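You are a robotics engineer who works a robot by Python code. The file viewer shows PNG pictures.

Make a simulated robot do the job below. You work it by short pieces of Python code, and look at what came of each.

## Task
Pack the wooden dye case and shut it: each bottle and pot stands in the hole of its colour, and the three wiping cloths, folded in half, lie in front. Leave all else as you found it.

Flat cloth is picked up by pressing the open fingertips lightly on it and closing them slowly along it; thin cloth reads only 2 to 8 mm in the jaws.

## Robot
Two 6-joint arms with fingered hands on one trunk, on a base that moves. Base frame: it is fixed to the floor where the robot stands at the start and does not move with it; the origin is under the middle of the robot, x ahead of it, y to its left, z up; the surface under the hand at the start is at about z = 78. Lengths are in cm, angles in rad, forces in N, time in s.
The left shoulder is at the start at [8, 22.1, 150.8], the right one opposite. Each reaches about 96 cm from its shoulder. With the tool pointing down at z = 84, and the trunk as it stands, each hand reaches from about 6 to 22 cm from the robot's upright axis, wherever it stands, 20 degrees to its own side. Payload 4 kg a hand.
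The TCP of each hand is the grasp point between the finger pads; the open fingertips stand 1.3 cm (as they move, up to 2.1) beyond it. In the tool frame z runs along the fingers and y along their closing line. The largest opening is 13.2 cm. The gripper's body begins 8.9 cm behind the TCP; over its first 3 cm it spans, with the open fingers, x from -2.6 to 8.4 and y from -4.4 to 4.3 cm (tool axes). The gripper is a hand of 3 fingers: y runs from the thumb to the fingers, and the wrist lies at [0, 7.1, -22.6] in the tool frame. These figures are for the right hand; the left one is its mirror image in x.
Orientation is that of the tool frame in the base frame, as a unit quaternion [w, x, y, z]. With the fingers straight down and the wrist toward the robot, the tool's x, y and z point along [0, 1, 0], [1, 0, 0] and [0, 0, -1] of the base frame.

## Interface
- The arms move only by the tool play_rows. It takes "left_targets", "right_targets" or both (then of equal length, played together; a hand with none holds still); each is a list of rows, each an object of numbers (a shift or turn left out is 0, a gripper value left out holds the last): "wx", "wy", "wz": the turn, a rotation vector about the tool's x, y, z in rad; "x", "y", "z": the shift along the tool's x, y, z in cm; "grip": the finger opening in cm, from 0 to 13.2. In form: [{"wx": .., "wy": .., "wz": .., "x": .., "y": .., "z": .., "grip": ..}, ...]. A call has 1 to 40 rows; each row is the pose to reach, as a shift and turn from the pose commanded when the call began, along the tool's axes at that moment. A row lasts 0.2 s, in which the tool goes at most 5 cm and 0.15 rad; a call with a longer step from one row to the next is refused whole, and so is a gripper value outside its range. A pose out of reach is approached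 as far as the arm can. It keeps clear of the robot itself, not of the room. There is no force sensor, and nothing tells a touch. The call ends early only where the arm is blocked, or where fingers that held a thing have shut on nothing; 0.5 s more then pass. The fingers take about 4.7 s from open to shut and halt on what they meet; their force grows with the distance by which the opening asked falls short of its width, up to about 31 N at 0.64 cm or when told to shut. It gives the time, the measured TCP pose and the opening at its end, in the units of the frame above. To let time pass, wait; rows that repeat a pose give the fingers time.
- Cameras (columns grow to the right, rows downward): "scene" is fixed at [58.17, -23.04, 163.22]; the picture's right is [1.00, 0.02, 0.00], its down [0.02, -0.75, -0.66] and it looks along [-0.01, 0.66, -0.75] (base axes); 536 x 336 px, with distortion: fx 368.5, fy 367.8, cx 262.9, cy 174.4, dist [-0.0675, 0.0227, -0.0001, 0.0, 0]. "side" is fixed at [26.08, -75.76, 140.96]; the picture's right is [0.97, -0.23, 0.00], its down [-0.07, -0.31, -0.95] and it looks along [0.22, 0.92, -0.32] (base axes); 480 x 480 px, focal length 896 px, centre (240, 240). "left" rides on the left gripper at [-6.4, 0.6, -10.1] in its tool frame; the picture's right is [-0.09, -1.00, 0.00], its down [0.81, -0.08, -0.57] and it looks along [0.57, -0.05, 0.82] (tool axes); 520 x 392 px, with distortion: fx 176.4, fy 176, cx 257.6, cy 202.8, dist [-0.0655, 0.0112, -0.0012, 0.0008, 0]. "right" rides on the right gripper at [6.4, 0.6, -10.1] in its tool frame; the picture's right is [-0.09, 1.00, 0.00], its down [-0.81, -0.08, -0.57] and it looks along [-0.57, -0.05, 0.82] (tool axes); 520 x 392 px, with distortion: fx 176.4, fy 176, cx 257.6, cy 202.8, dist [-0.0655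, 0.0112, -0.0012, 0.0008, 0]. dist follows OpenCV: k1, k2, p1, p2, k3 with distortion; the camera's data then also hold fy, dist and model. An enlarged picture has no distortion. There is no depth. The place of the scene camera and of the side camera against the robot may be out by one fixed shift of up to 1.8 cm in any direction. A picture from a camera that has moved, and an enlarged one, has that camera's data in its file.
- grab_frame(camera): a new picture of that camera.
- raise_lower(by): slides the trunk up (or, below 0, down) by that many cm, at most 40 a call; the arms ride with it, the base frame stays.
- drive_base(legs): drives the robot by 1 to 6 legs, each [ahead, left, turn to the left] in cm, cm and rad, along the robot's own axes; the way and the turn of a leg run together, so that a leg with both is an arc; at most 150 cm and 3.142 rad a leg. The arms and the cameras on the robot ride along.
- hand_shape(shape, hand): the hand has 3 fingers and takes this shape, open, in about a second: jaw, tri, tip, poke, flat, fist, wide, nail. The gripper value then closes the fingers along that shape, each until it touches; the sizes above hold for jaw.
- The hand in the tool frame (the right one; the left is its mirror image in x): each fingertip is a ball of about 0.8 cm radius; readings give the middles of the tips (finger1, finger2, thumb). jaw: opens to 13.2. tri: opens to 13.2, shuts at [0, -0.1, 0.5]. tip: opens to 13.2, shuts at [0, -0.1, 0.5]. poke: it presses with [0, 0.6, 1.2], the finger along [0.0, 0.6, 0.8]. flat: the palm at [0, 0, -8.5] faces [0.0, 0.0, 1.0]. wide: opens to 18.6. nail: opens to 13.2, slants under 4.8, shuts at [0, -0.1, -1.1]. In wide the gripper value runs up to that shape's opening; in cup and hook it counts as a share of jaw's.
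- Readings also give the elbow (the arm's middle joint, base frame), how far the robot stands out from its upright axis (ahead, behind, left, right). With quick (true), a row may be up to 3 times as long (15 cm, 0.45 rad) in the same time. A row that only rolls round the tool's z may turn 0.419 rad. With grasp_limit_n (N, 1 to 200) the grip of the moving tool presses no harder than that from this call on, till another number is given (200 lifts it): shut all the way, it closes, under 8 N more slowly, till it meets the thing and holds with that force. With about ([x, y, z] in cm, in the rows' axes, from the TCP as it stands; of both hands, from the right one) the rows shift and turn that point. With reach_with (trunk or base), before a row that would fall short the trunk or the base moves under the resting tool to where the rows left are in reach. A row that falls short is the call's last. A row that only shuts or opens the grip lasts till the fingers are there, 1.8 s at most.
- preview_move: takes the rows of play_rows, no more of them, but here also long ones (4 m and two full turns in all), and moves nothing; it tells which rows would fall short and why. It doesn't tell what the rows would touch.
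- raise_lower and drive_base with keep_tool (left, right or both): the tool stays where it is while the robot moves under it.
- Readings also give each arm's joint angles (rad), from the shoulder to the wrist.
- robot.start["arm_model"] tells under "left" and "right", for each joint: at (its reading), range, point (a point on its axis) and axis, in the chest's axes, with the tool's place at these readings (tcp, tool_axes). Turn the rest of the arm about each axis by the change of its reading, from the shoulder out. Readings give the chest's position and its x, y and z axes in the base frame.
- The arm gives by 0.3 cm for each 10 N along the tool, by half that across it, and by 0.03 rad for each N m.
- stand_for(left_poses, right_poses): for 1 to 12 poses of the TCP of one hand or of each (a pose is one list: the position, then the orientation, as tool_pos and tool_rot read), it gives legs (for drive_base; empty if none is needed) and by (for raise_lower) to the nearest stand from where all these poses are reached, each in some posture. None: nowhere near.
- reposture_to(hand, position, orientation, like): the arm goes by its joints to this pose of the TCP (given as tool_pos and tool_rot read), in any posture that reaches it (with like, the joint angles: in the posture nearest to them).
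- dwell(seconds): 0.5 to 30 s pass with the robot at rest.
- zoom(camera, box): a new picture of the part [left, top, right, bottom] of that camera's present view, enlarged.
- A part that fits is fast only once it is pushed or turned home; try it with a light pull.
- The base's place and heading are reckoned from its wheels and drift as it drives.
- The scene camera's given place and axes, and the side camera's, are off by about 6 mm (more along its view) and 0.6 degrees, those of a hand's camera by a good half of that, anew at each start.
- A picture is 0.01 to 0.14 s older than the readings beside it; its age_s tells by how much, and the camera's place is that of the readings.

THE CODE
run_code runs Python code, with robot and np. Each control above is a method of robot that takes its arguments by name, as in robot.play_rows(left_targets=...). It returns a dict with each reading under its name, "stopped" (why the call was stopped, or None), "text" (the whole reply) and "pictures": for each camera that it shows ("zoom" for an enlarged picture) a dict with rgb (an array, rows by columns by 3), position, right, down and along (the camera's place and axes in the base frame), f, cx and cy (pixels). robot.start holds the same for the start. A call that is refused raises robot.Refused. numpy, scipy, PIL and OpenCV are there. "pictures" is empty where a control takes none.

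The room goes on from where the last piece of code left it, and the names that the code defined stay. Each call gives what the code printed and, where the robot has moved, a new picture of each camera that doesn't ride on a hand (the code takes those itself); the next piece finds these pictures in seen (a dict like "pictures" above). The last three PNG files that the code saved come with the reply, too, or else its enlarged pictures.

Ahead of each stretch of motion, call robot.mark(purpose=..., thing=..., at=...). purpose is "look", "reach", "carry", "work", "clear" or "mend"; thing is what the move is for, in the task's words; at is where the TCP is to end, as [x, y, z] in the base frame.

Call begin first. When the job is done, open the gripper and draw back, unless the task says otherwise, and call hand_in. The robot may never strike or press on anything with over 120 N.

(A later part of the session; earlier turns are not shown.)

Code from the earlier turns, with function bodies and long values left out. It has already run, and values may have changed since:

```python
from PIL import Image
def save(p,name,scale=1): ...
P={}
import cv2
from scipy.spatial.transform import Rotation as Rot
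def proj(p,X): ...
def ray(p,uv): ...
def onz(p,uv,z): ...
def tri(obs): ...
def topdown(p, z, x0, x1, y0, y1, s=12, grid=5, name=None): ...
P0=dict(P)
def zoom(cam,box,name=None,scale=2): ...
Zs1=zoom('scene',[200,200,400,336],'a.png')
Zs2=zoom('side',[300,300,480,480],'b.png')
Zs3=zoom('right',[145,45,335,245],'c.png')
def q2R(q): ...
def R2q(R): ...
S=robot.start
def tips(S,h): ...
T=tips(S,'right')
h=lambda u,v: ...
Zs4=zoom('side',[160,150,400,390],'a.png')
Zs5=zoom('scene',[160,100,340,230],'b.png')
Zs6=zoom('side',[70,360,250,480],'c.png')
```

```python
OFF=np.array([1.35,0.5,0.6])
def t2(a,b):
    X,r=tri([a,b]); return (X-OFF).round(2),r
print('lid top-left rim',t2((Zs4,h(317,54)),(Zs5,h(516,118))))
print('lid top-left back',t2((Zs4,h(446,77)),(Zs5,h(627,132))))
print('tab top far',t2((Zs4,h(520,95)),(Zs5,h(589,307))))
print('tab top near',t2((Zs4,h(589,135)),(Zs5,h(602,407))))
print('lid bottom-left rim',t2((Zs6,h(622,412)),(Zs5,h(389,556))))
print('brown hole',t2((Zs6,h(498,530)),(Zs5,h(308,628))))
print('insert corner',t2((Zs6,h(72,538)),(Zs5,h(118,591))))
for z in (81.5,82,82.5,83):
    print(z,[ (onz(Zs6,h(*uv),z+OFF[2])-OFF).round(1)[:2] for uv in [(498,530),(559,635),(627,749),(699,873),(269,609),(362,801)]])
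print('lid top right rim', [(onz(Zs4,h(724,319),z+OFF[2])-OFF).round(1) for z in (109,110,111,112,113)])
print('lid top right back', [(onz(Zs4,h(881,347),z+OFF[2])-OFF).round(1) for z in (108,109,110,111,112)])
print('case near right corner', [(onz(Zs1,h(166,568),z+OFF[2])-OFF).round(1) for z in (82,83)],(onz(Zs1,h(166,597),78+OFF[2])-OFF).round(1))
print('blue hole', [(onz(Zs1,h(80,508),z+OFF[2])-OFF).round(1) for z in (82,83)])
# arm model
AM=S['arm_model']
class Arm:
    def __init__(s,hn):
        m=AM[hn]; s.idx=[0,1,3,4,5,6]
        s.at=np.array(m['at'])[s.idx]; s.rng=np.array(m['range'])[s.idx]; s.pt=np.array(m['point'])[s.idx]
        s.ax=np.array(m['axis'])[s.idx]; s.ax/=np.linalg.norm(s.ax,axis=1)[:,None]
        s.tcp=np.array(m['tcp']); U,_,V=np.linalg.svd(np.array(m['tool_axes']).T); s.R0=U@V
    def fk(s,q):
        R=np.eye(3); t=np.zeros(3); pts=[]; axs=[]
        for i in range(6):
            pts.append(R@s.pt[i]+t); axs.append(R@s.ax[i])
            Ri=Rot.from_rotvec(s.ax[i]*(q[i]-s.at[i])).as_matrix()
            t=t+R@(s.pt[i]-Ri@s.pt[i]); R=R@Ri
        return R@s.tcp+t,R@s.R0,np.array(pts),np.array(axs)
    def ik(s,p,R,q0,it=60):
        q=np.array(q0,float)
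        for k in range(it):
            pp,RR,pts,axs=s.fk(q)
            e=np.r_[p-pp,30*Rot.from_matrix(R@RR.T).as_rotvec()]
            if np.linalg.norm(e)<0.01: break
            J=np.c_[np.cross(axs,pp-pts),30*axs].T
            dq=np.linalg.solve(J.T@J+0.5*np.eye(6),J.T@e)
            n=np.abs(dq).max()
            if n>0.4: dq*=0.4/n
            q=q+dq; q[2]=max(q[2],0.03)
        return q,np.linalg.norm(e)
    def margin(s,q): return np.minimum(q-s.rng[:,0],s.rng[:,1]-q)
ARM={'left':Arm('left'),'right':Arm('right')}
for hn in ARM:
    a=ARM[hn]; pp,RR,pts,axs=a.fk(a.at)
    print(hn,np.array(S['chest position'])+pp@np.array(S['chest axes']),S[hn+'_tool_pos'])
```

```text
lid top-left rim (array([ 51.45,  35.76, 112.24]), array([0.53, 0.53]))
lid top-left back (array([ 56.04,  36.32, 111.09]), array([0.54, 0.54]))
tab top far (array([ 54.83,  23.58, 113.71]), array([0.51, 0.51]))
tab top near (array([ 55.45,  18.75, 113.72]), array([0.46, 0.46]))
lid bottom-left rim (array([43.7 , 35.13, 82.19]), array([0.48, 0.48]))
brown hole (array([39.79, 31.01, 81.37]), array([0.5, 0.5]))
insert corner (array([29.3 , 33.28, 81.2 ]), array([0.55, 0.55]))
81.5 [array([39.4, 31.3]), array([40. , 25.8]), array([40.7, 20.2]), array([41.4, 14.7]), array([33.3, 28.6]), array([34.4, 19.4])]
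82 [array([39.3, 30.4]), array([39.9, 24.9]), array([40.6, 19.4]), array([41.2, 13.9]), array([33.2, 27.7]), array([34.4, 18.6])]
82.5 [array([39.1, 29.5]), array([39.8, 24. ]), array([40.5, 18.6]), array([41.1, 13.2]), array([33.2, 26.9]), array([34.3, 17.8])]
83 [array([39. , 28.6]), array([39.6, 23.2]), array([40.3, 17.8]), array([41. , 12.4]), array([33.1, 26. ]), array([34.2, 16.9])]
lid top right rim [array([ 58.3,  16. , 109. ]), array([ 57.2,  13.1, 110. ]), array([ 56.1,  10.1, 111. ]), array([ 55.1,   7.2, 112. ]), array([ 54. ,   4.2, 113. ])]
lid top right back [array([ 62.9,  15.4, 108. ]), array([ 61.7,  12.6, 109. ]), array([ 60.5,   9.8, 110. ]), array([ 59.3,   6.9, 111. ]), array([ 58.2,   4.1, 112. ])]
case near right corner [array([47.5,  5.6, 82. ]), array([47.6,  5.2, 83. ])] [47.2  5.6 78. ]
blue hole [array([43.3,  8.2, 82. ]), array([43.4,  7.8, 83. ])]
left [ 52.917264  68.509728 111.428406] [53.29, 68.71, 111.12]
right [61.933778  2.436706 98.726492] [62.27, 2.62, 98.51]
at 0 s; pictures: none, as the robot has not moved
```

```python
R0=np.array([[0,1,0],[1,0,0],[0,0,-1.]]).T
def Rz(a): return Rot.from_euler('z',a,degrees=True).as_matrix()
def ori(psi,tilt=0,tdir=0):
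    # psi: yaw from start orientation; tilt: fingers lean so that they point toward heading tdir
    ax=np.array([np.sin(np.radians(tdir)),-np.cos(np.radians(tdir)),0])
    return Rot.from_rotvec(ax*np.radians(tilt)).as_matrix()@Rz(psi)@R0
print(ori(0,20,0)[:,2])
def all_ik(hn,p,R,chest):
    a=ARM[hn]; p=np.array(p,float)-np.array(chest)
    # analytic seeds
    w=p+R@np.array([0,7.1,-22.6]); sh=a.pt[1]
    yaw=np.arctan2(w[1]-sh[1],w[0]-sh[0]); q1=-yaw if hn=='right' else yaw
    sols=[]
    for q5 in (-2.5,-1.2,0,1.2,2.5):
      for q6 in (-1.2,1.2):
        q,e=a.ik(p,R,[q1,0.6,1.0,q5,q6,0],it=40)
        if e<0.05:
            q[3:]=(q[3:]+np.pi)%(2*np.pi)-np.pi
            if not any(np.abs(q-s).max()<0.05 for s in sols): sols.append(q)
      if len(sols)>=2: break
    return sols
picks={'white':(62,10,83.5),'red':(70.5,-13,85.5),'green':(49,1,85.5),'h_brown':(39.5,31,87),'h_blue':(42,9,87),'h_orange':(33,28,85)}
np.set_printoptions(precision=2,suppress=True,linewidth=160)
for n,p in picks.items():
    print(n)
    for psi in (90,45,0,-45,-90,-120,-150,180):
        s=all_ik('right',p,ori(psi),(0.5,0.27,133))
        print('  ',psi,[ (q.round(2).tolist(),round(ARM['right'].margin(q).min(),2)) for q in s])
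```

```text
[ 0.34202014  0.         -0.93969262]
white
   90 [([-0.63, 1.02, 0.35, -0.56, -1.79, -0.95], np.float64(0.22)), ([-0.63, 1.02, 0.35, 2.58, 1.79, 2.19], np.float64(0.22))]
   45 []
   0 []
   -45 [([-0.43, 0.86, 0.66, 0.66, -1.76, 1.26], np.float64(0.25)), ([-0.43, 0.86, 0.66, -2.48, 1.76, -1.88], np.float64(0.25))]
   -90 [([-0.43, 0.63, 1.09, 0.63, -1.41, 2.0], np.float64(0.59)), ([-0.43, 0.63, 1.09, -2.51, 1.41, -1.14], np.float64(0.35))]
   -120 [([-0.48, 0.54, 1.24, -2.76, 1.19, -0.61], np.float64(0.11)), ([-0.48, 0.54, 1.24, 0.38, -1.19, 2.53], np.float64(0.47))]
   -150 [([-0.54, 0.5, 1.29, -0.01, -1.1, -3.13], np.float64(-0.12)), ([-0.54, 0.5, 1.29, 3.13, 1.1, 0.02], np.float64(-0.27))]
   180 [([-0.6, 0.54, 1.23, -0.4, -1.2, -2.51], np.float64(0.5)), ([-0.6, 0.54, 1.23, 2.74, 1.2, 0.64], np.float64(0.12))]
red
   90 [([-0.25, 0.83, 0.78, -0.69, -1.76, -1.4], np.float64(0.24)), ([-0.25, 0.83, 0.78, 2.45, 1.76, 1.74], np.float64(0.24))]
   45 []
   0 []
   -45 [([-0.06, 1.09, 0.26, 0.52, -1.83, 0.86], np.float64(0.18)), ([-0.06, 1.1, 0.24, -2.62, 1.82, -2.29], np.float64(0.19))]
   -90 [([-0.03, 0.74, 0.94, 0.7, -1.64, 1.67], np.float64(0.37)), ([-0.03, 0.74, 0.94, -2.44, 1.64, -1.47], np.float64(0.37))]
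   -120 [([-0.05, 0.61, 1.16, 0.58, -1.39, 2.15], np.float64(0.62)), ([-0.05, 0.61, 1.16, -2.56, 1.39, -0.99], np.float64(0.3))]
   -150 [([-0.1, 0.54, 1.29, -2.85, 1.2, -0.44], np.float64(0.01)), ([-0.1, 0.54, 1.29, 0.29, -1.2, 2.7], np.float64(0.3))]
   180 [([-0.16, 0.53, 1.31, -0.11, -1.15, -2.97], np.float64(0.03)), ([-0.16, 0.53, 1.31, 3.03, 1.15, 0.17], np.float64(-0.16))]
green
   90 [([-0.63, 0.38, 1.55, -0.72, -2.25, -1.31], np.float64(-0.24)), ([-0.63, 0.38, 1.55, 2.42, 2.25, 1.83], np.float64(-0.24))]
   45 [([-0.55, 0.46, 1.42, -0.27, -2.55, -0.41], np.float64(-0.54)), ([-0.55, 0.46, 1.42, 2.87, 2.55, 2.73], np.float64(-0.54))]
   0 [([-0.45, 0.44, 1.44, 0.47, -2.48, 0.74], np.float64(-0.48)), ([-0.45, 0.44, 1.44, -2.67, 2.48, -2.4], np.float64(-0.48))]
   -45 [([-0.37, 0.34, 1.6, 0.76, -2.12, 1.51], np.float64(-0.11)), ([-0.37, 0.34, 1.6, -2.38, 2.12, -1.63], np.float64(-0.11))]
   -90 [([-0.37, 0.2, 1.8, 0.65, -1.68, 2.13], np.float64(0.32)), ([-0.37, 0.2, 1.8, -2.5, 1.68, -1.02], np.float64(0.32))]
   -120 [([-0.43, 0.13, 1.89, -2.75, 1.44, -0.56], np.float64(0.11)), ([-0.42, 0.13, 1.89, 0.39, -1.44, 2.59], np.float64(0.42))]
   -150 [([-0.51, 0.1, 1.93, 0.01, -1.34, 3.13], np.float64(-0.13)), ([-0.51, 0.1, 1.93, -3.13, 1.34, -0.01], np.float64(-0.27))]
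   180 [([-0.6, 0.13, 1.9, -0.37, -1.43, -2.61], np.float64(0.39)), ([-0.6, 0.13, 1.9, 2.77, 1.43, 0.53], np.float64(0.09))]
h_brown
   90 [([-1.09, 1.05, 0.38, -0.34, -2.05, -0.55], np.float64(-0.04)), ([-1.09, 1.05, 0.38, 2.8, 2.05, 2.6], np.float64(-0.05))]
   45 []
   0 [([-0.94, 0.88, 0.73, 0.61, -1.99, 1.09], np.float64(0.02)), ([-0.94, 0.88, 0.73, -2.53, 1.99, -2.05], np.float64(0.02))]
   -45 [([-0.92, 0.66, 1.12, 0.69, -1.65, 1.82], np.float64(0.36)), ([-0.92, 0.66, 1.12, -2.45, 1.65, -1.33], np.float64(0.36))]
   -90 [([-0.97, 0.52, 1.36, -2.75, 1.3, -0.59], np.float64(0.11)), ([-0.97, 0.52, 1.36, 0.39, -1.3, 2.55], np.float64(0.45))]
   -120 [([-1.03, 0.49, 1.41, 0.01, -1.21, 3.13], np.float64(-0.13)), ([-1.03, 0.49, 1.41, -3.13, 1.21, -0.01], np.float64(-0.27))]
   -150 [([-1.1, 0.52, 1.37, -0.37, -1.3, -2.58], np.float64(0.43)), ([-1.1, 0.52, 1.37, 2.77, 1.3, 0.57], np.float64(0.09))]
   180 [([-1.14, 0.6, 1.23, -0.62, -1.51, -2.07], np.float64(0.5)), ([-1.14, 0.6, 1.23, 2.52, 1.51, 1.07], np.float64(0.34))]
h_blue
   90 [([-0.84, 0.4, 1.57, -0.68, -2.4, -1.14], np.float64(-0.39)), ([-0.84, 0.4, 1.57, 2.46, 2.4, 2.0], np.float64(-0.39))]
   45 [([-0.75, 0.45, 1.48, -0.05, -2.63, -0.07], np.float64(-0.62)), ([-0.75, 0.45, 1.48, 3.09, 2.63, 3.07], np.float64(-0.62))]
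   0 [([-0.65, 0.41, 1.55, 0.65, -2.44, 1.05], np.float64(-0.43)), ([-0.65, 0.41, 1.55, -2.49, 2.44, -2.09], np.float64(-0.43))]
   -45 [([-0.59, 0.29, 1.73, 0.78, -2.03, 1.73], np.float64(-0.02)), ([-0.59, 0.29, 1.73, -2.36, 2.03, -1.41], np.float64(-0.02))]
   -90 [([-0.62, 0.16, 1.91, 0.55, -1.61, 2.34], np.float64(0.4)), ([-0.62, 0.16, 1.91, -2.59, 1.61, -0.8], np.float64(0.27))]
   -120 [([-0.69, 0.1, 1.98, -2.91, 1.42, -0.32], np.float64(-0.05)), ([-0.69, 0.1, 1.98, 0.23, -1.42, 2.83], np.float64(0.18))]
   -150 [([-0.78, 0.1, 1.98, -0.17, -1.4, -2.92], np.float64(0.09)), ([-0.78, 0.1, 1.98, 2.98, 1.4, 0.23], np.float64(-0.11))]
   180 [([-0.86, 0.15, 1.92, -0.51, -1.57, -2.42], np.float64(0.44)), ([-0.86, 0.15, 1.92, 2.64, 1.57, 0.73], np.float64(0.23))]
h_orange
   90 [([-1.16, 0.73, 0.94, -0.35, -2.3, -0.56], np.float64(-0.29)), ([-1.16, 0.73, 0.94, 2.79, 2.3, 2.58], np.float64(-0.29))]
   45 [([-1.07, 0.75, 0.91, 0.26, -2.33, 0.4], np.float64(-0.32)), ([-1.07, 0.75, 0.92, -2.89, 2.33, -2.74], np.float64(-0.32))]
   0 [([-1.0, 0.63, 1.13, 0.67, -2.07, 1.24], np.float64(-0.07)), ([-1.0, 0.63, 1.13, -2.47, 2.07, -1.9], np.float64(-0.07))]
   -45 [([-0.98, 0.47, 1.4, 0.69, -1.67, 1.91], np.float64(0.34)), ([-0.98, 0.47, 1.4, -2.45, 1.67, -1.23], np.float64(0.34))]
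   -90 [([-1.05, 0.35, 1.58, -2.8, 1.32, -0.51], np.float64(0.06)), ([-1.05, 0.35, 1.58, 0.34, -1.32, 2.64], np.float64(0.37))]
   -120 [([-1.12, 0.32, 1.61, -0.05, -1.24, -3.07], np.float64(-0.07)), ([-1.12, 0.32, 1.61, 3.1, 1.24, 0.07], np.float64(-0.23))]
   -150 [([-1.19, 0.36, 1.56, -0.41, -1.36, -2.51], np.float64(0.49)), ([-1.19, 0.36, 1.56, 2.73, 1.36, 0.63], np.float64(0.14))]
   180 [([-1.23, 0.44, 1.44, -0.65, -1.6, -2.03], np.float64(0.41)), ([-1.23, 0.44, 1.44, 2.49, 1.6, 1.11], np.float64(0.37))]
at 0 s; pictures: none, as the robot has not moved
```

```python
def shifted(p,off):
    q=dict(p); q['position']=np.asarray(p['position'])-off; return q
topdown(shifted(Zs6,OFF),81.5,27,47,10,36,s=38,grid=1,name='a.png')
def circ(c,r,z,n=48):
    a=np.linspace(0,2*np.pi,n+1); return np.c_[c[0]+r*np.cos(a),c[1]+r*np.sin(a),np.full(n+1,z)]
def overlay(p,curves,name,scale=2,pts=()):
    im=np.array(Image.fromarray(np.asarray(p['rgb']).astype('uint8')).resize((p['rgb'].shape[1]*scale,p['rgb'].shape[0]*scale),Image.LANCZOS))
    for C in curves:
        uv,d=proj(p,C)
        if (d<=0).any(): continue
        uv=(uv+0.5)*scale-0.5
        cv2.polylines(im,[np.round(uv*16).astype(np.int32)],False,(0,255,255),1,cv2.LINE_AA,4)
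    for X in pts:
        uv,d=proj(p,X); uv=(uv+0.5)*scale-0.5
        cv2.drawMarker(im,(int(round(uv[0])),int(round(uv[1]))),(255,0,255),cv2.MARKER_CROSS,10,1)
    Image.fromarray(im).save(name)
tops={'white':(561,141),'blue':(577,367),'green':(241,462),'purple':(447,514),'black':(402,694),'brown':(545,676),'orange':(657,727),'red':(797,692)}
C=[]; OBJ={}
for n,uv in tops.items():
    pot=n in('white','purple','orange'); zt=84.0 if pot else 85.8
    X=onz(Zs3,h(*uv),zt); OBJ[n]=X; print(n,X)
    if pot: C+=[circ(X,2.0,zt),circ(X,1.95,78)]
    else: C+=[circ(X,1.05,zt),circ(X,1.4,78),circ(X,1.4,84)]
overlay(Zs3,C,'b.png')
print('table far edge',onz(Zs3,h(832,50),78),onz(Zs3,h(833,750),78), 'wall foot',onz(Zs3,h(840,50),78),onz(Zs3,h(838,750),78))
print('lid back bottom corner',[onz(Zs3,h(319,288),z) for z in (81,81.5)])
```

```text
white [61.92  9.86 84.  ]
blue [61.8   3.71 85.8 ]
green [49.22  1.52 85.8 ]
purple [55.74 -2.03 84.  ]
black [ 52.15 -10.05  85.8 ]
brown [58.93 -9.56 85.8 ]
orange [ 63.99 -15.    84.  ]
red [ 70.45 -11.56  85.8 ]
table far edge [71.57 11.72 78.  ] [ 75.9  -24.09  78.  ] wall foot [71.86 11.7  78.  ] [ 76.24 -24.12  78.  ]
lid back bottom corner [array([52.08,  6.32, 81.  ]), array([52.28,  6.37, 81.5 ])]
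at 0 s; pictures: a.png, b.png
```

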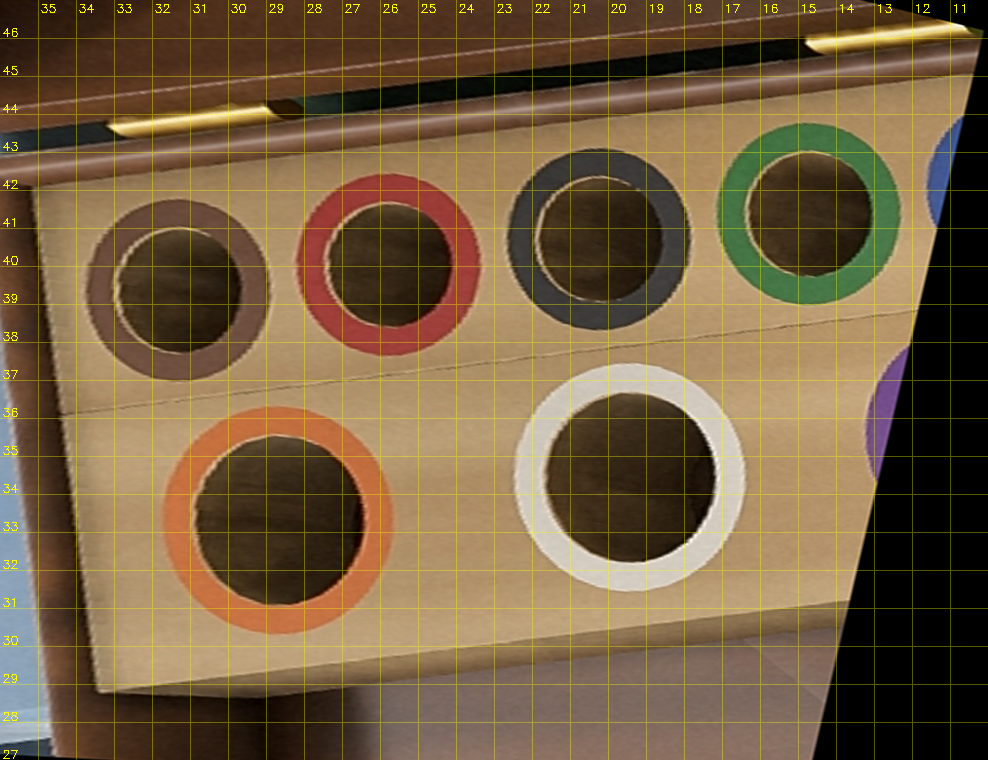

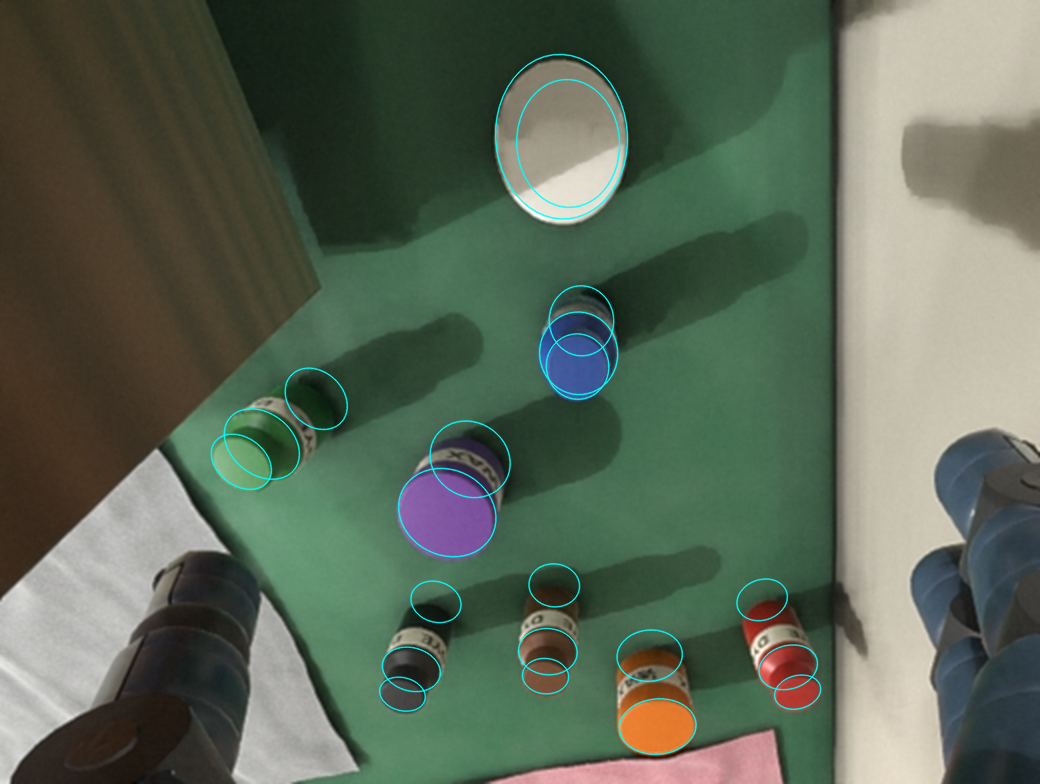

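```python
def toolpts(S,hn,P): return np.array(S[hn+'_tool_pos'])+np.array(P,float)@q2R(S[hn+'_tool_rot']).T
Za=zoom('side',[320,140,480,380]); 
pts=[(0,0,0),(0,0,-8.9),(0,0,-12),(0,7.1,-22.6),(-2.6,0,-10),(-4,0,-12),(-6,0,-12),(6.4,.6,-10.1)]
overlay(shifted(Za,OFF),[],'a.png',2,toolpts(S,'right',pts))
Zb=zoom('scene',[200,0,310,70]); 
overlay(shifted(Zb,OFF),[],'b.png',2,toolpts(S,'left',np.array(pts)*[-1,1,1]))
Zc=zoom('scene',[250,240,350,330]); 
overlay(shifted(Zc,OFF),[],'c.png',2,toolpts(S,'right',np.array(pts)))
```

```text
at 0 s; pictures: a.png, b.png, c.png
```

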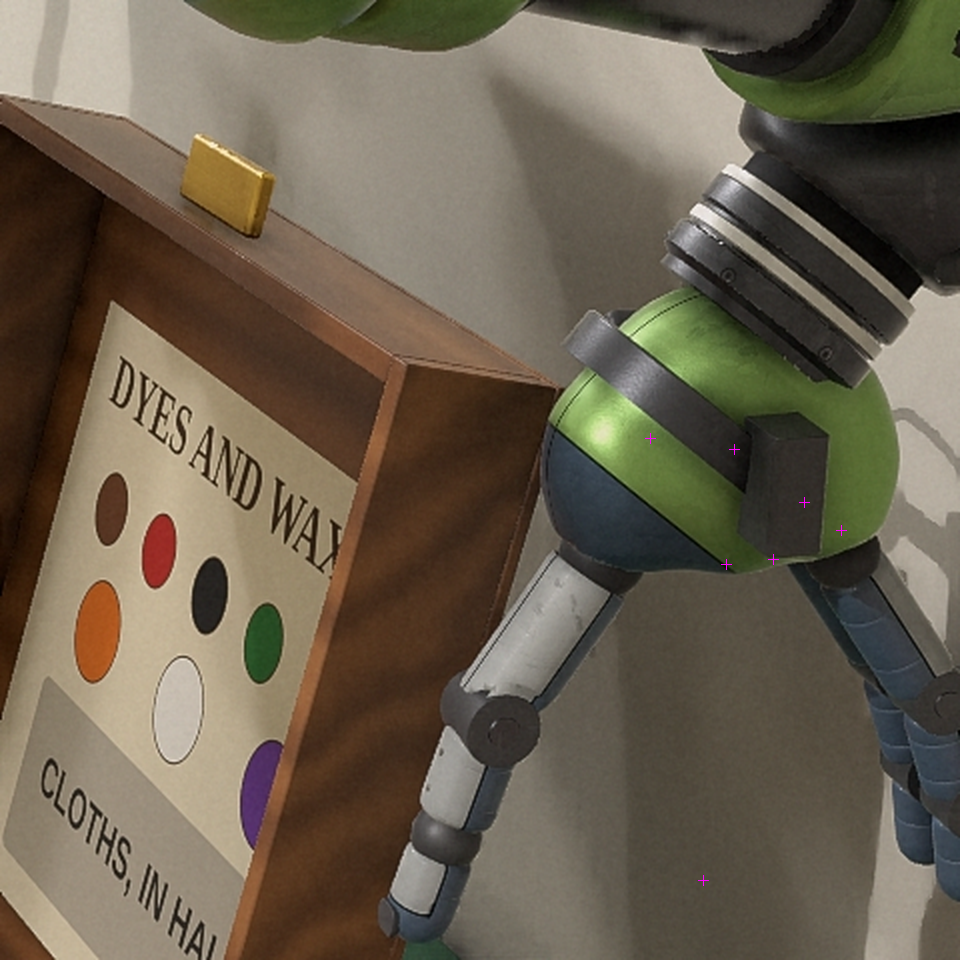

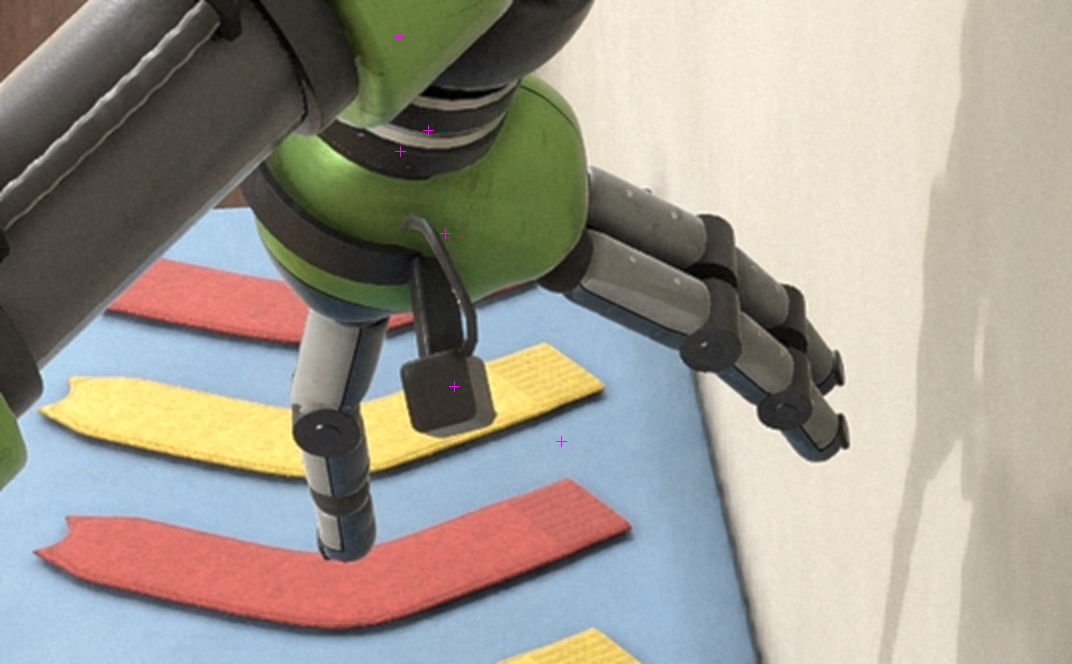

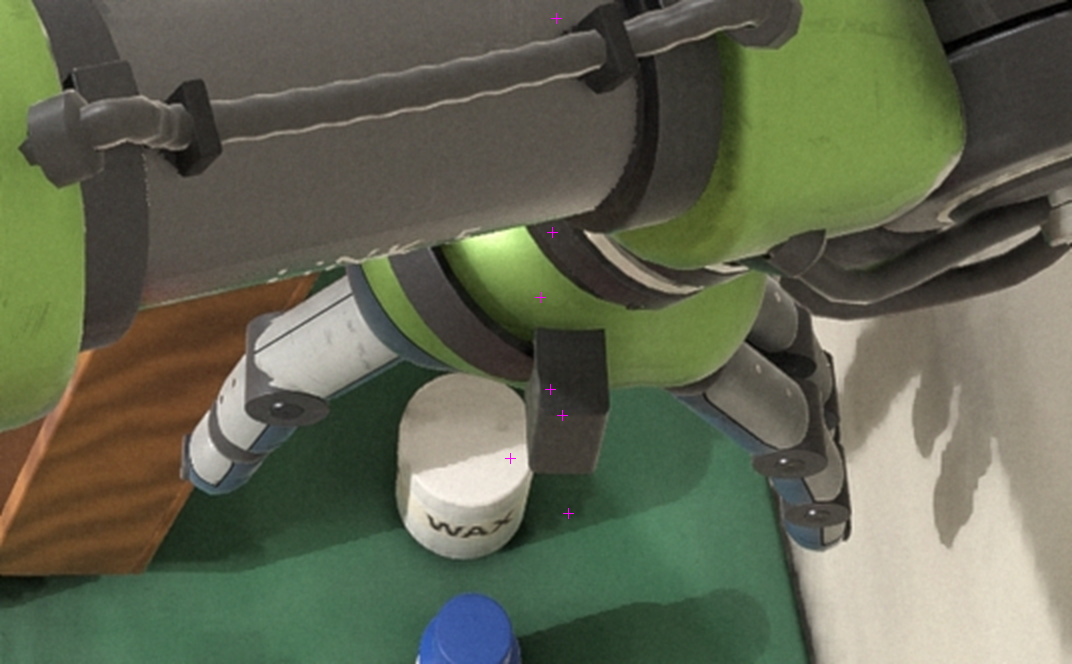

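```python
from scipy.interpolate import PchipInterpolator
from scipy.spatial.transform import RotationSpline, Slerp
ST=dict(S)
CMD={hn:[np.array(S[hn+'_tool_pos'],float),q2R(S[hn+'_tool_rot']),13.2] for hn in('left','right')}
CMD['right'][1]=ori(0)
CASE=dict(o=np.array([40.7,20.2,0]),th=6.9)
def cs(u,v,z=0): return CASE['o']+Rz(CASE['th'])@np.array([u,v,z],float)
def tocase(X): return (np.asarray(X)-CASE['o'])@Rz(CASE['th'])
LID=dict(ang=104.5)
def boxdist(P,lo,hi):
    d=np.maximum(np.maximum(lo-P,P-hi),0); ins=np.minimum(np.max(np.maximum(lo-P,P-hi),-1),0)
    return np.linalg.norm(d,axis=-1)+ins
def env(P):
    c=tocase(P); out={}
    a=np.radians(LID['ang']); e1=np.array([-np.cos(a),0,np.sin(a)]); e3=np.array([np.sin(a),0,np.cos(a)])
    d=c-np.array([4.7,0,82.2]); L=np.stack([d@e1,d[:,1],d@e3],-1); W=14.7
    out['lid']=np.min([boxdist(L,np.array(l),np.array(u)) for l,u in [((0,-W,4),(31,W,4.8)),((0,-W,0),(31,-W+.8,4.8)),((0,W-.8,0),(31,W,4.8)),((0,-W,0),(.8,W,4.8)),((30.2,-W,0),(31,W,4.8)),((31,-2.5,1.5),(33.2,2.5,2.3))]],0)
    out['wall']=(np.array([71.9,11.7,0])-P)@np.array([np.cos(.121),np.sin(.121),0])
    out['case']=np.min([boxdist(c,np.array(l),np.array(u)) for l,u in [((-9.8,-W,78),(3.9,W,81.6)),((-26.8,-W,78),(3.9,-W+.8,82)),((-26.8,W-.8,78),(3.9,W,82)),((-26.8,-W,78),(-26,W,82))]],0)
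    return out
def handpts(hn,w):
    s=1 if hn=='right' else -1; P=[]
    for x,sg in((1.2,1),(-1.2,1),(0,-1)):
        t=np.array([x,sg*(w/2+.85),.45]); b=np.array([x,sg*2.9,-9]); k=np.array([x,sg*(3.7+0.17*w),-4.6])
        for f in(0,.33,.66): P.append([*(t+(k-t)*f),.9]); 
        for f in(0,.5,1): P.append([*(k+(b-k)*f),1.05])
    for y in(-1.8,0,1.8): P.append([0,y,-11.4,2.7])
    P+=[[s*7,.6,-10.8,1.7],[s*4.5,.6,-11.5,1.2],[-s*3.6,.6,-11.8,1.3],[0,1.3,-15.3,3.0],[0,3,-17.5,3.0]]
    return np.array(P)
def armpts(hn,q,chest):
    _,_,pt,ax=ARM[hn].fk(q); pt=pt+chest; P=[]
    for f in np.linspace(0,1,7): P.append([*(pt[1]+(pt[2]-pt[1])*f),5.5])
    for f in np.linspace(0,1,12): P.append([*(pt[2]+(pt[4]-pt[2])*f),5.5 if f<.15 else 4.5 if f<.45 else 3.2 if f<.8 else 4.2])
    for s in(-1.8,1.8): P.append([*(pt[4]+s*ax[4]),3.7])
    return np.array(P)
def qnow(hn): return np.array(ST[hn+'_joint angles'])[[0,1,3,4,5,6]]
def check(hn,path,dz=0,q=None,dbase=(0,0),verbose=True):
    chest=np.array(ST['chest position'])+[0.35+dbase[0],0.15+dbase[1],dz-0.25]
    q=qnow(hn) if q is None else q; worst={}; mm=9; me=0; dq=0
    for i,(p,R,w) in enumerate(path):
        q2,e=ARM[hn].ik(p-chest,R,q); 
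        if i: dq=max(dq,np.abs(q2-q).max())
        q=q2; me=max(me,e); m=ARM[hn].margin(q)
        if m.min()<mm: mm=m.min(); mi=(i,int(m.argmin()))
        H=handpts(hn,w); H[:,:3]=p+H[:,:3]@R.T; A=armpts(hn,q,chest)
        for nm,Q in(('hand',H),('arm',A)):
            for k,d in env(Q[:,:3]).items():
                d=d-Q[:,3]; key=nm+'-'+k
                if key not in worst or d.min()<worst[key][0]: worst[key]=(round(float(d.min()),1),i,int(d.argmin()))
    if verbose: print(hn,len(path),'rows; ikerr %.2f margin %.2f'%(me,mm),mi,'dq %.2f'%dq,'q',q,{k:v for k,v in worst.items() if v[0]<5})
    return q
def mkpath(start,keys,v=3.0,w=0.11,n=None,round_=0.35,acc=3,gs=0.55):
    # keys: (pos,R,grip); polyline with rounded corners, eased at both ends
    K=[start]+[k for k in keys]; P=[];Rs=[];G=[]
    for k in K:
        P.append(np.array(k[0],float) if k[0] is not None else P[-1]); Rs.append(k[1] if k[1] is not None else Rs[-1]); G.append(k[2] if len(k)>2 and k[2] is not None else G[-1])
    vs=[v]+[(k[3] if len(k)>3 else v) for k in keys]
    d=[max(np.linalg.norm(P[i+1]-P[i])/vs[i+1],np.linalg.norm(Rot.from_matrix(Rs[i].T@Rs[i+1]).as_rotvec())/w,abs(G[i+1]-G[i])/gs,1e-3) for i in range(len(P)-1)]
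    t=np.r_[0,np.cumsum(d)]; T=t[-1]; P=np.array(P); sl=Slerp(t,Rot.from_matrix(np.array(Rs)))
    N=n or int(np.ceil(T+min(acc,T)*0.999)); 
    a=min(acc,N/2.)/N; s=np.arange(1,N+1)/N
    f=np.where(s<a,s*s/(2*a),np.where(s>1-a,1-a-(1-s)**2/(2*a),s-a/2))/(1-a)*T
    out=[]
    for x in np.clip(f,0,T):
        hw=min(round_*4,x,T-x); xs=np.clip(x+hw*np.linspace(-1,1,9),0,T)
        out.append((np.array([np.interp(xs,t,P[:,j]).mean() for j in range(3)]),sl(xs).mean().as_matrix(),float(np.interp(x,t,G))))
    return out
def rows(hn,path):
    p0,R0_,g0=CMD[hn]; o=[]
    for p,R,g in path:
        s=R0_.T@(p-p0); r=Rot.from_matrix(R0_.T@R).as_rotvec()
        o.append(dict(x=float(s[0]),y=float(s[1]),z=float(s[2]),wx=float(r[0]),wy=float(r[1]),wz=float(r[2]),grip=float(np.clip(g,0,13.2))))
    return o
def upd(r):
    for k,v in r.items():
        if k not in('pictures','text'): ST[k]=v
def report(hs):
    for hn in hs:
        p=np.array(ST[hn+'_tool_pos']); R=q2R(ST[hn+'_tool_rot'])
        print(hn,'pos',p,'err',p-CMD[hn][0],'rot err(deg)',np.degrees(Rot.from_matrix(R@CMD[hn][1].T).as_rotvec()),'grip',ST[hn+'_grip_width'],'q',qnow(hn),'chest z',ST['chest position'][2],'t',ST['time_s'])
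def play(right=None,left=None,**kw):
    ps={k:v for k,v in(('right',right),('left',left)) if v is not None}
    N=len(list(ps.values())[0]); nch=int(np.ceil(N/40)); L=int(np.ceil(N/nch))
    for i in range(0,N,L):
        a={hn+'_targets':rows(hn,p[i:i+L]) for hn,p in ps.items()}
        r=robot.play_rows(**a,**kw); upd(r)
        for hn,p in ps.items(): CMD[hn]=list(p[i:i+L][-1])
        if r['stopped'] or 'short' in r['text']:
            print('STOPPED',r['stopped'],r['text'][:600]); break
    report(ps); return r
def trunk(by,**kw):
    z0=ST['chest position'][2]; r=robot.raise_lower(by=by,**kw); upd(r); k=kw.get('keep_tool')
    for hn in CMD:
        if k not in(hn,'both'): CMD[hn][0]=CMD[hn][0]+[0,0,by]
    if r['stopped']: print('STOPPED',r['stopped'])
    report(['left','right']); return r
PIC={}
def shot(name,cam='right',box=None,fn=None,scale=2):
    if box is None: p=robot.grab_frame(camera=cam)['pictures'][cam]
    else: p=zoom(cam,box)
    if cam in('left','right'): p['tp']=np.array(ST[cam+'_tool_pos']); p['tR']=q2R(ST[cam+'_tool_rot']); p['tips']=np.array(ST[cam+'_fingertips'])
    p['cam']=cam; PIC[name]=p
    if fn: save(p,fn,scale)
    return p
for nm,p in(('s0',P0['right']),('s0z',Zs3)):
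    p['tp']=np.array(S['right_tool_pos']); p['tR']=q2R(S['right_tool_rot']); p['cam']='right'; p['tips']=np.array(S['right_fingertips']); PIC[nm]=p
RB=ori(-83)
pa=mkpath(CMD['right'],[((61.8,-1.5,99.3),ori(-12),11.5),((61.5,-4,102),RB,4.2)])
q=check('right',pa)
print(robot.preview_move(right_targets=rows('right',pa))['text'])
check('right',mkpath(((61.5,-4,88),RB,4.2),[((61.8,3.6,88),RB,4.2),((61.8,3.6,84.4),RB,4.2)]),dz=-14,q=q)
```

```text
right 20 rows; ikerr 0.01 margin -0.12 (4, 4) dq 0.12 q [-0.2   0.49  1.34  0.7  -1.72  1.8 ] {'hand-lid': (2.3, 1, 21), 'hand-wall': (2.3, 0, 0), 'arm-wall': (-0.5, 0, 18)}
right hand would fall short: row 3, 4, 5, 6, 7, 8, 9, 10, 11, 12, 13, 14 (row 3: joint 5 at its end (1 is at the shoulder); short by 1.2 cm and 0.052 rad; another posture of the arm reaches the last pose; with reach_with the robot looks for a place from which the rows are in reach)
right fingertips at the last pose, as now bent (base frame): [[63.2, -11.4, 101.7], [60.9, -11.7, 101.7], [60.2, 3.2, 101.8]]
right 7 rows; ikerr 0.00 margin 0.29 (0, 4) dq 0.05 q [-0.33  0.55  1.14  0.68 -1.53  1.81] {'hand-lid': (3.0, 4, 18), 'hand-wall': (2.3, 4, 21)}
at 0 s; pictures: scene, side
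```

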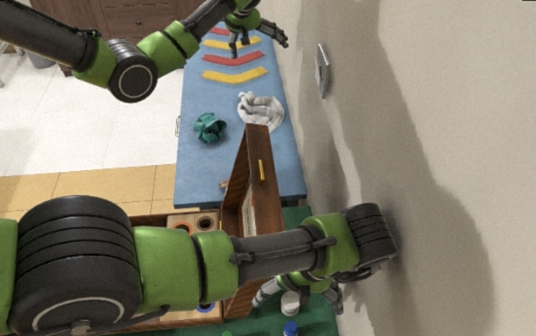

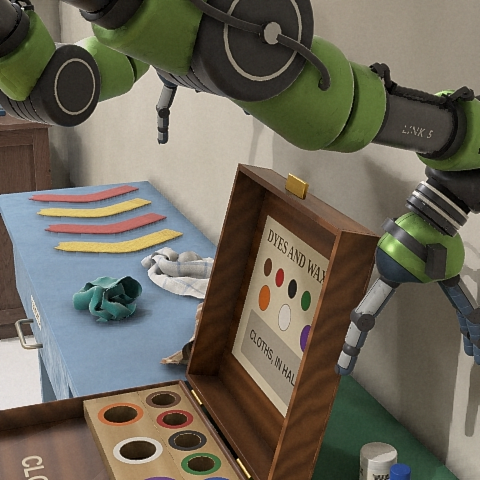

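```python
for k in ([((62.2,-1.5,96.5),ori(-14),11.5),((62,-3,94.5),ori(-45),8),((61.8,-3,93),RB,4.2)],
          [((62.3,-1.2,97.0),ori(-14,3,10),11.5),((62.3,-2.5,94.5),ori(-45,4,10),8),((61.8,-2.5,92),RB,4.2)],
          [((62.3,-1.2,96.5),ori(-14,4,10),11.5),((62.3,-2.0,93.5),ori(-45,5,10),8),((61.8,-1.5,91),RB,4.2)]):
    pa=mkpath(CMD['right'],k)
    q=check('right',pa)
    print(robot.preview_move(right_targets=rows('right',pa))['text'][:300])
```

```text
right 20 rows; ikerr 0.00 margin -0.00 (3, 4) dq 0.08 q [-0.22  0.5   1.06  0.7  -1.51  1.64] {'hand-lid': (2.3, 0, 21), 'hand-wall': (2.3, 0, 0), 'arm-wall': (-0.5, 0, 18)}
every row is in reach
right fingertips at the last pose, as now bent (base frame): [[63.5, -10.4, 92.7], [61.2, -10.7, 92.7], [60.5, 4.2, 92.8]]
right 20 rows; ikerr 0.01 margin -0.03 (3, 4) dq 0.11 q [-0.22  0.51  1.02  0.7  -1.48  1.62] {'hand-lid': (2.3, 0, 21), 'hand-wall': (2.3, 0, 0), 'arm-wall': (-0.5, 0, 18)}
right hand would fall short: row 4 (row 4: joint 5 at its end (1 is at the shoulder); short by 1.2 cm and 0.087 rad; another posture of the arm reaches the last pose; with reach_with the robot looks for a place from which the rows are in reach)
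right fingertips at the last pose, as now bent (base fr
right 20 rows; ikerr 0.01 margin -0.02 (2, 4) dq 0.12 q [-0.24  0.52  0.97  0.7  -1.43  1.61] {'hand-lid': (2.3, 0, 21), 'hand-wall': (2.3, 0, 0), 'arm-wall': (-0.5, 0, 18)}
right hand would fall short: row 4 (row 4: joint 5 at its end (1 is at the shoulder); short by 1.2 cm and 0.087 rad; another posture of the arm reaches the last pose; with reach_with the robot looks for a place from which the rows are in reach)
right fingertips at the last pose, as now bent (base fr
at 0 s; pictures: scene, side
```

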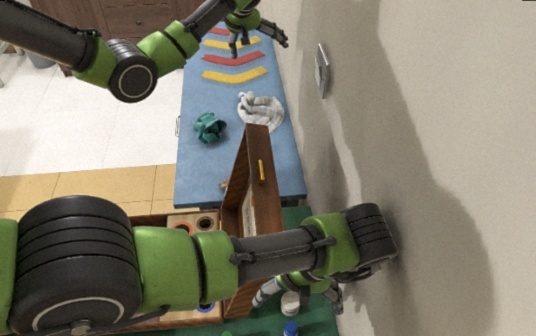

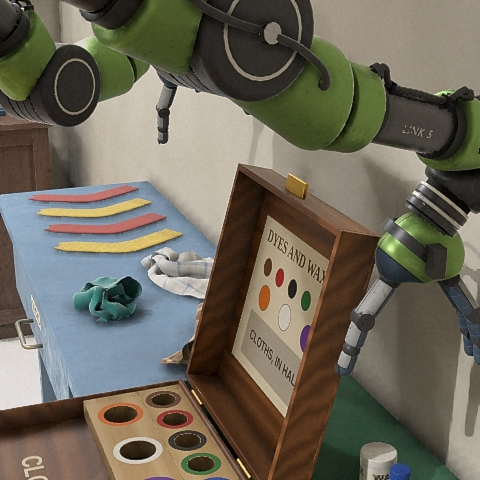

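```python
pa=mkpath(CMD['right'],[((62.2,-1.3,96.0),ori(-16),11.5),((62,-2.5,93.7),ori(-45),8),((61.8,-1.8,91.8),RB,4.0)])
q=check('right',pa)
t=robot.preview_move(right_targets=rows('right',pa))['text']; print(t[:100])
if t.startswith('every'):
    robot.mark(purpose='reach',thing='blue dye bottle',at=[61.8,3.6,84.5])
    r=play(right=pa); print(r['text'])
    shot('p1',fn='a.png')
```

```text
right 20 rows; ikerr 0.00 margin 0.02 (2, 4) dq 0.08 q [-0.24  0.52  1.    0.7  -1.46  1.63] {'hand-lid': (2.3, 0, 21), 'hand-wall': (2.3, 0, 0), 'arm-wall': (-0.5, 0, 18)}
every row is in reach
right fingertips at the last pose, as now bent (base frame): [[63.5, -9.2, 91.
right pos [61.44 -2.03 92.01] err [-0.36 -0.23  0.21] rot err(deg) [-0.14  0.34  0.34] grip 3.96 q [-0.23  0.51  1.02  0.7  -1.47  1.63] chest z 150.77 t 5.5
time_s: 5.5
left_tool_pos: [53.27, 68.67, 111.11]
left_tool_rot: [-0.004, 0.686, 0.685, 0.247]
left_grip_width: 13.2
left_shape: jaw
left_fingertips: [[-1.13, 7.34, 0.45], [1.19, 7.38, 0.55], [-0.02, -7.52, 0.41]]
left_joint angles: [0.716, 0.642, 0.0, 1.351, -0.527, -2.002, -0.813]
left_elbow: [27.2, 38.8, 123.0]
right_tool_pos: [61.44, -2.03, 92.01]
right_tool_rot: [0.001, 0.998, 0.064, -0.003]
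right_grip_width: 3.96
right_shape: jaw
right_fingertips: [[1.21, 2.71, 0.42], [-1.2, 2.81, 0.45], [0.03, -2.97, 0.39]]
right_joint angles: [-0.234, 0.51, 0.0, 1.023, 0.696, -1.473, 1.63]
right_elbow: [29.0, -17.1, 119.9]
right joints allow a turn about the tool's z of: [1.222, -1.047]
trunk travel left (down, up): [-76.0, 8.0]
robot x, y, heading: [-0.17, -0.04, 0.001]
stands out: [70.0, 29.0, 71.0, 30.0]
chest position: [0.45, 0.22, 150.77]
chest axes: [[1.0, 0.0, -0.003], [0.0, 1.0, -0.0015], [0.003, 0.0015, 1.0]]
at 5 s; pictures: scene, side, a.png
```

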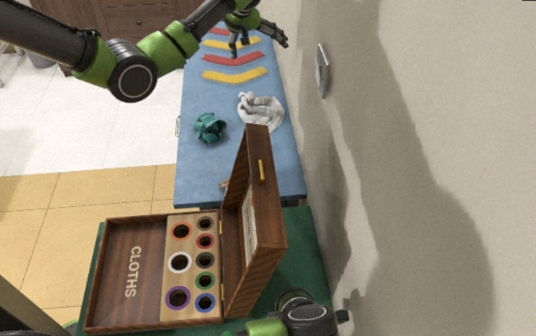

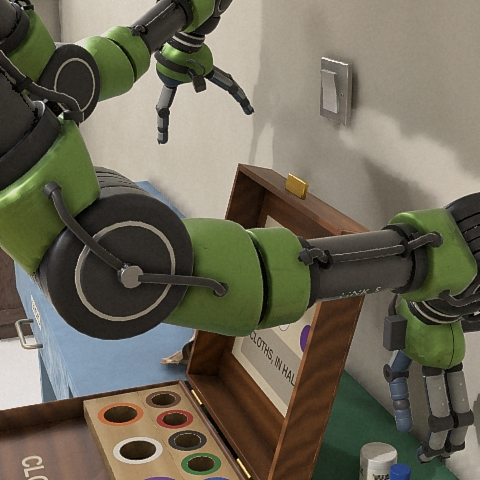

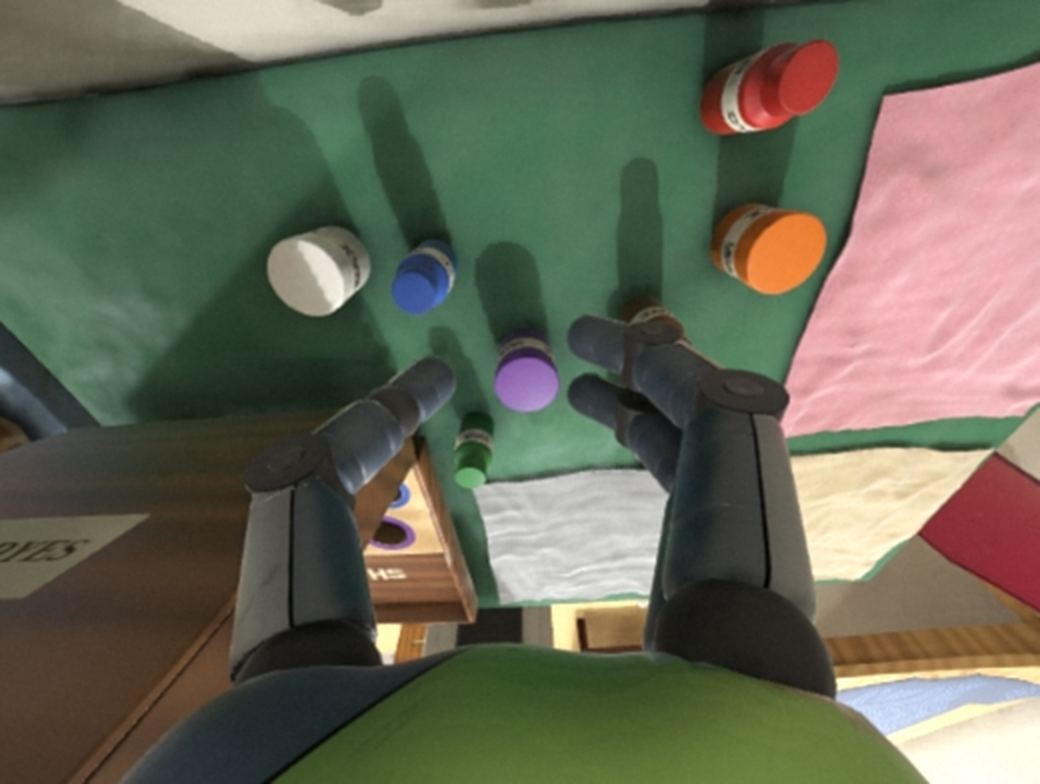

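```python
def sync(hs=('left','right')):
    for hn in hs: CMD[hn][0]=np.array(ST[hn+'_tool_pos'],float); CMD[hn][1]=q2R(ST[hn+'_tool_rot'])
sync()
def zoom_at(name,cam,X,half=45,fn=None):
    p=robot.grab_frame(camera=cam)['pictures'][cam]; H,W=p['rgb'].shape[:2]
    uv,_=proj(p,X); hw=half; hh=half*H/W
    u=np.clip(uv[0],hw,W-hw); v=np.clip(uv[1],hh,H-hh)
    return shot(name,cam,[u-hw,v-hh,u+hw,v+hh],fn)
for n,X in OBJ.items():
    if n not in('black','brown'): zoom_at('p1_'+n,'right',[X[0],X[1],81],55)
zoom_at('p1_tips','right',np.array(ST['right_tool_pos']),75)
shot('sc_holes','scene',[125,205,245,325],'b.png')
shot('sc_case','scene',[0,190,240,336],'c.png')
shot('sd_holes','side',[80,375,240,480])
def mosaic(names,fn,cols=3):
    ims=[np.asarray(PIC[n]['rgb']) if isinstance(n,str) else n for n in names]
    while len(ims)%cols: ims.append(np.zeros_like(ims[0]))
    Image.fromarray(np.vstack([np.hstack(ims[i:i+cols]) for i in range(0,len(ims),cols)]).astype('uint8')).save(fn)
mosaic(['p1_'+n for n in('white','blue','green','purple','orange','red')]+['p1_tips'],'a.png')
```

```text
at 5 s; pictures: b.png, c.png, a.png
```

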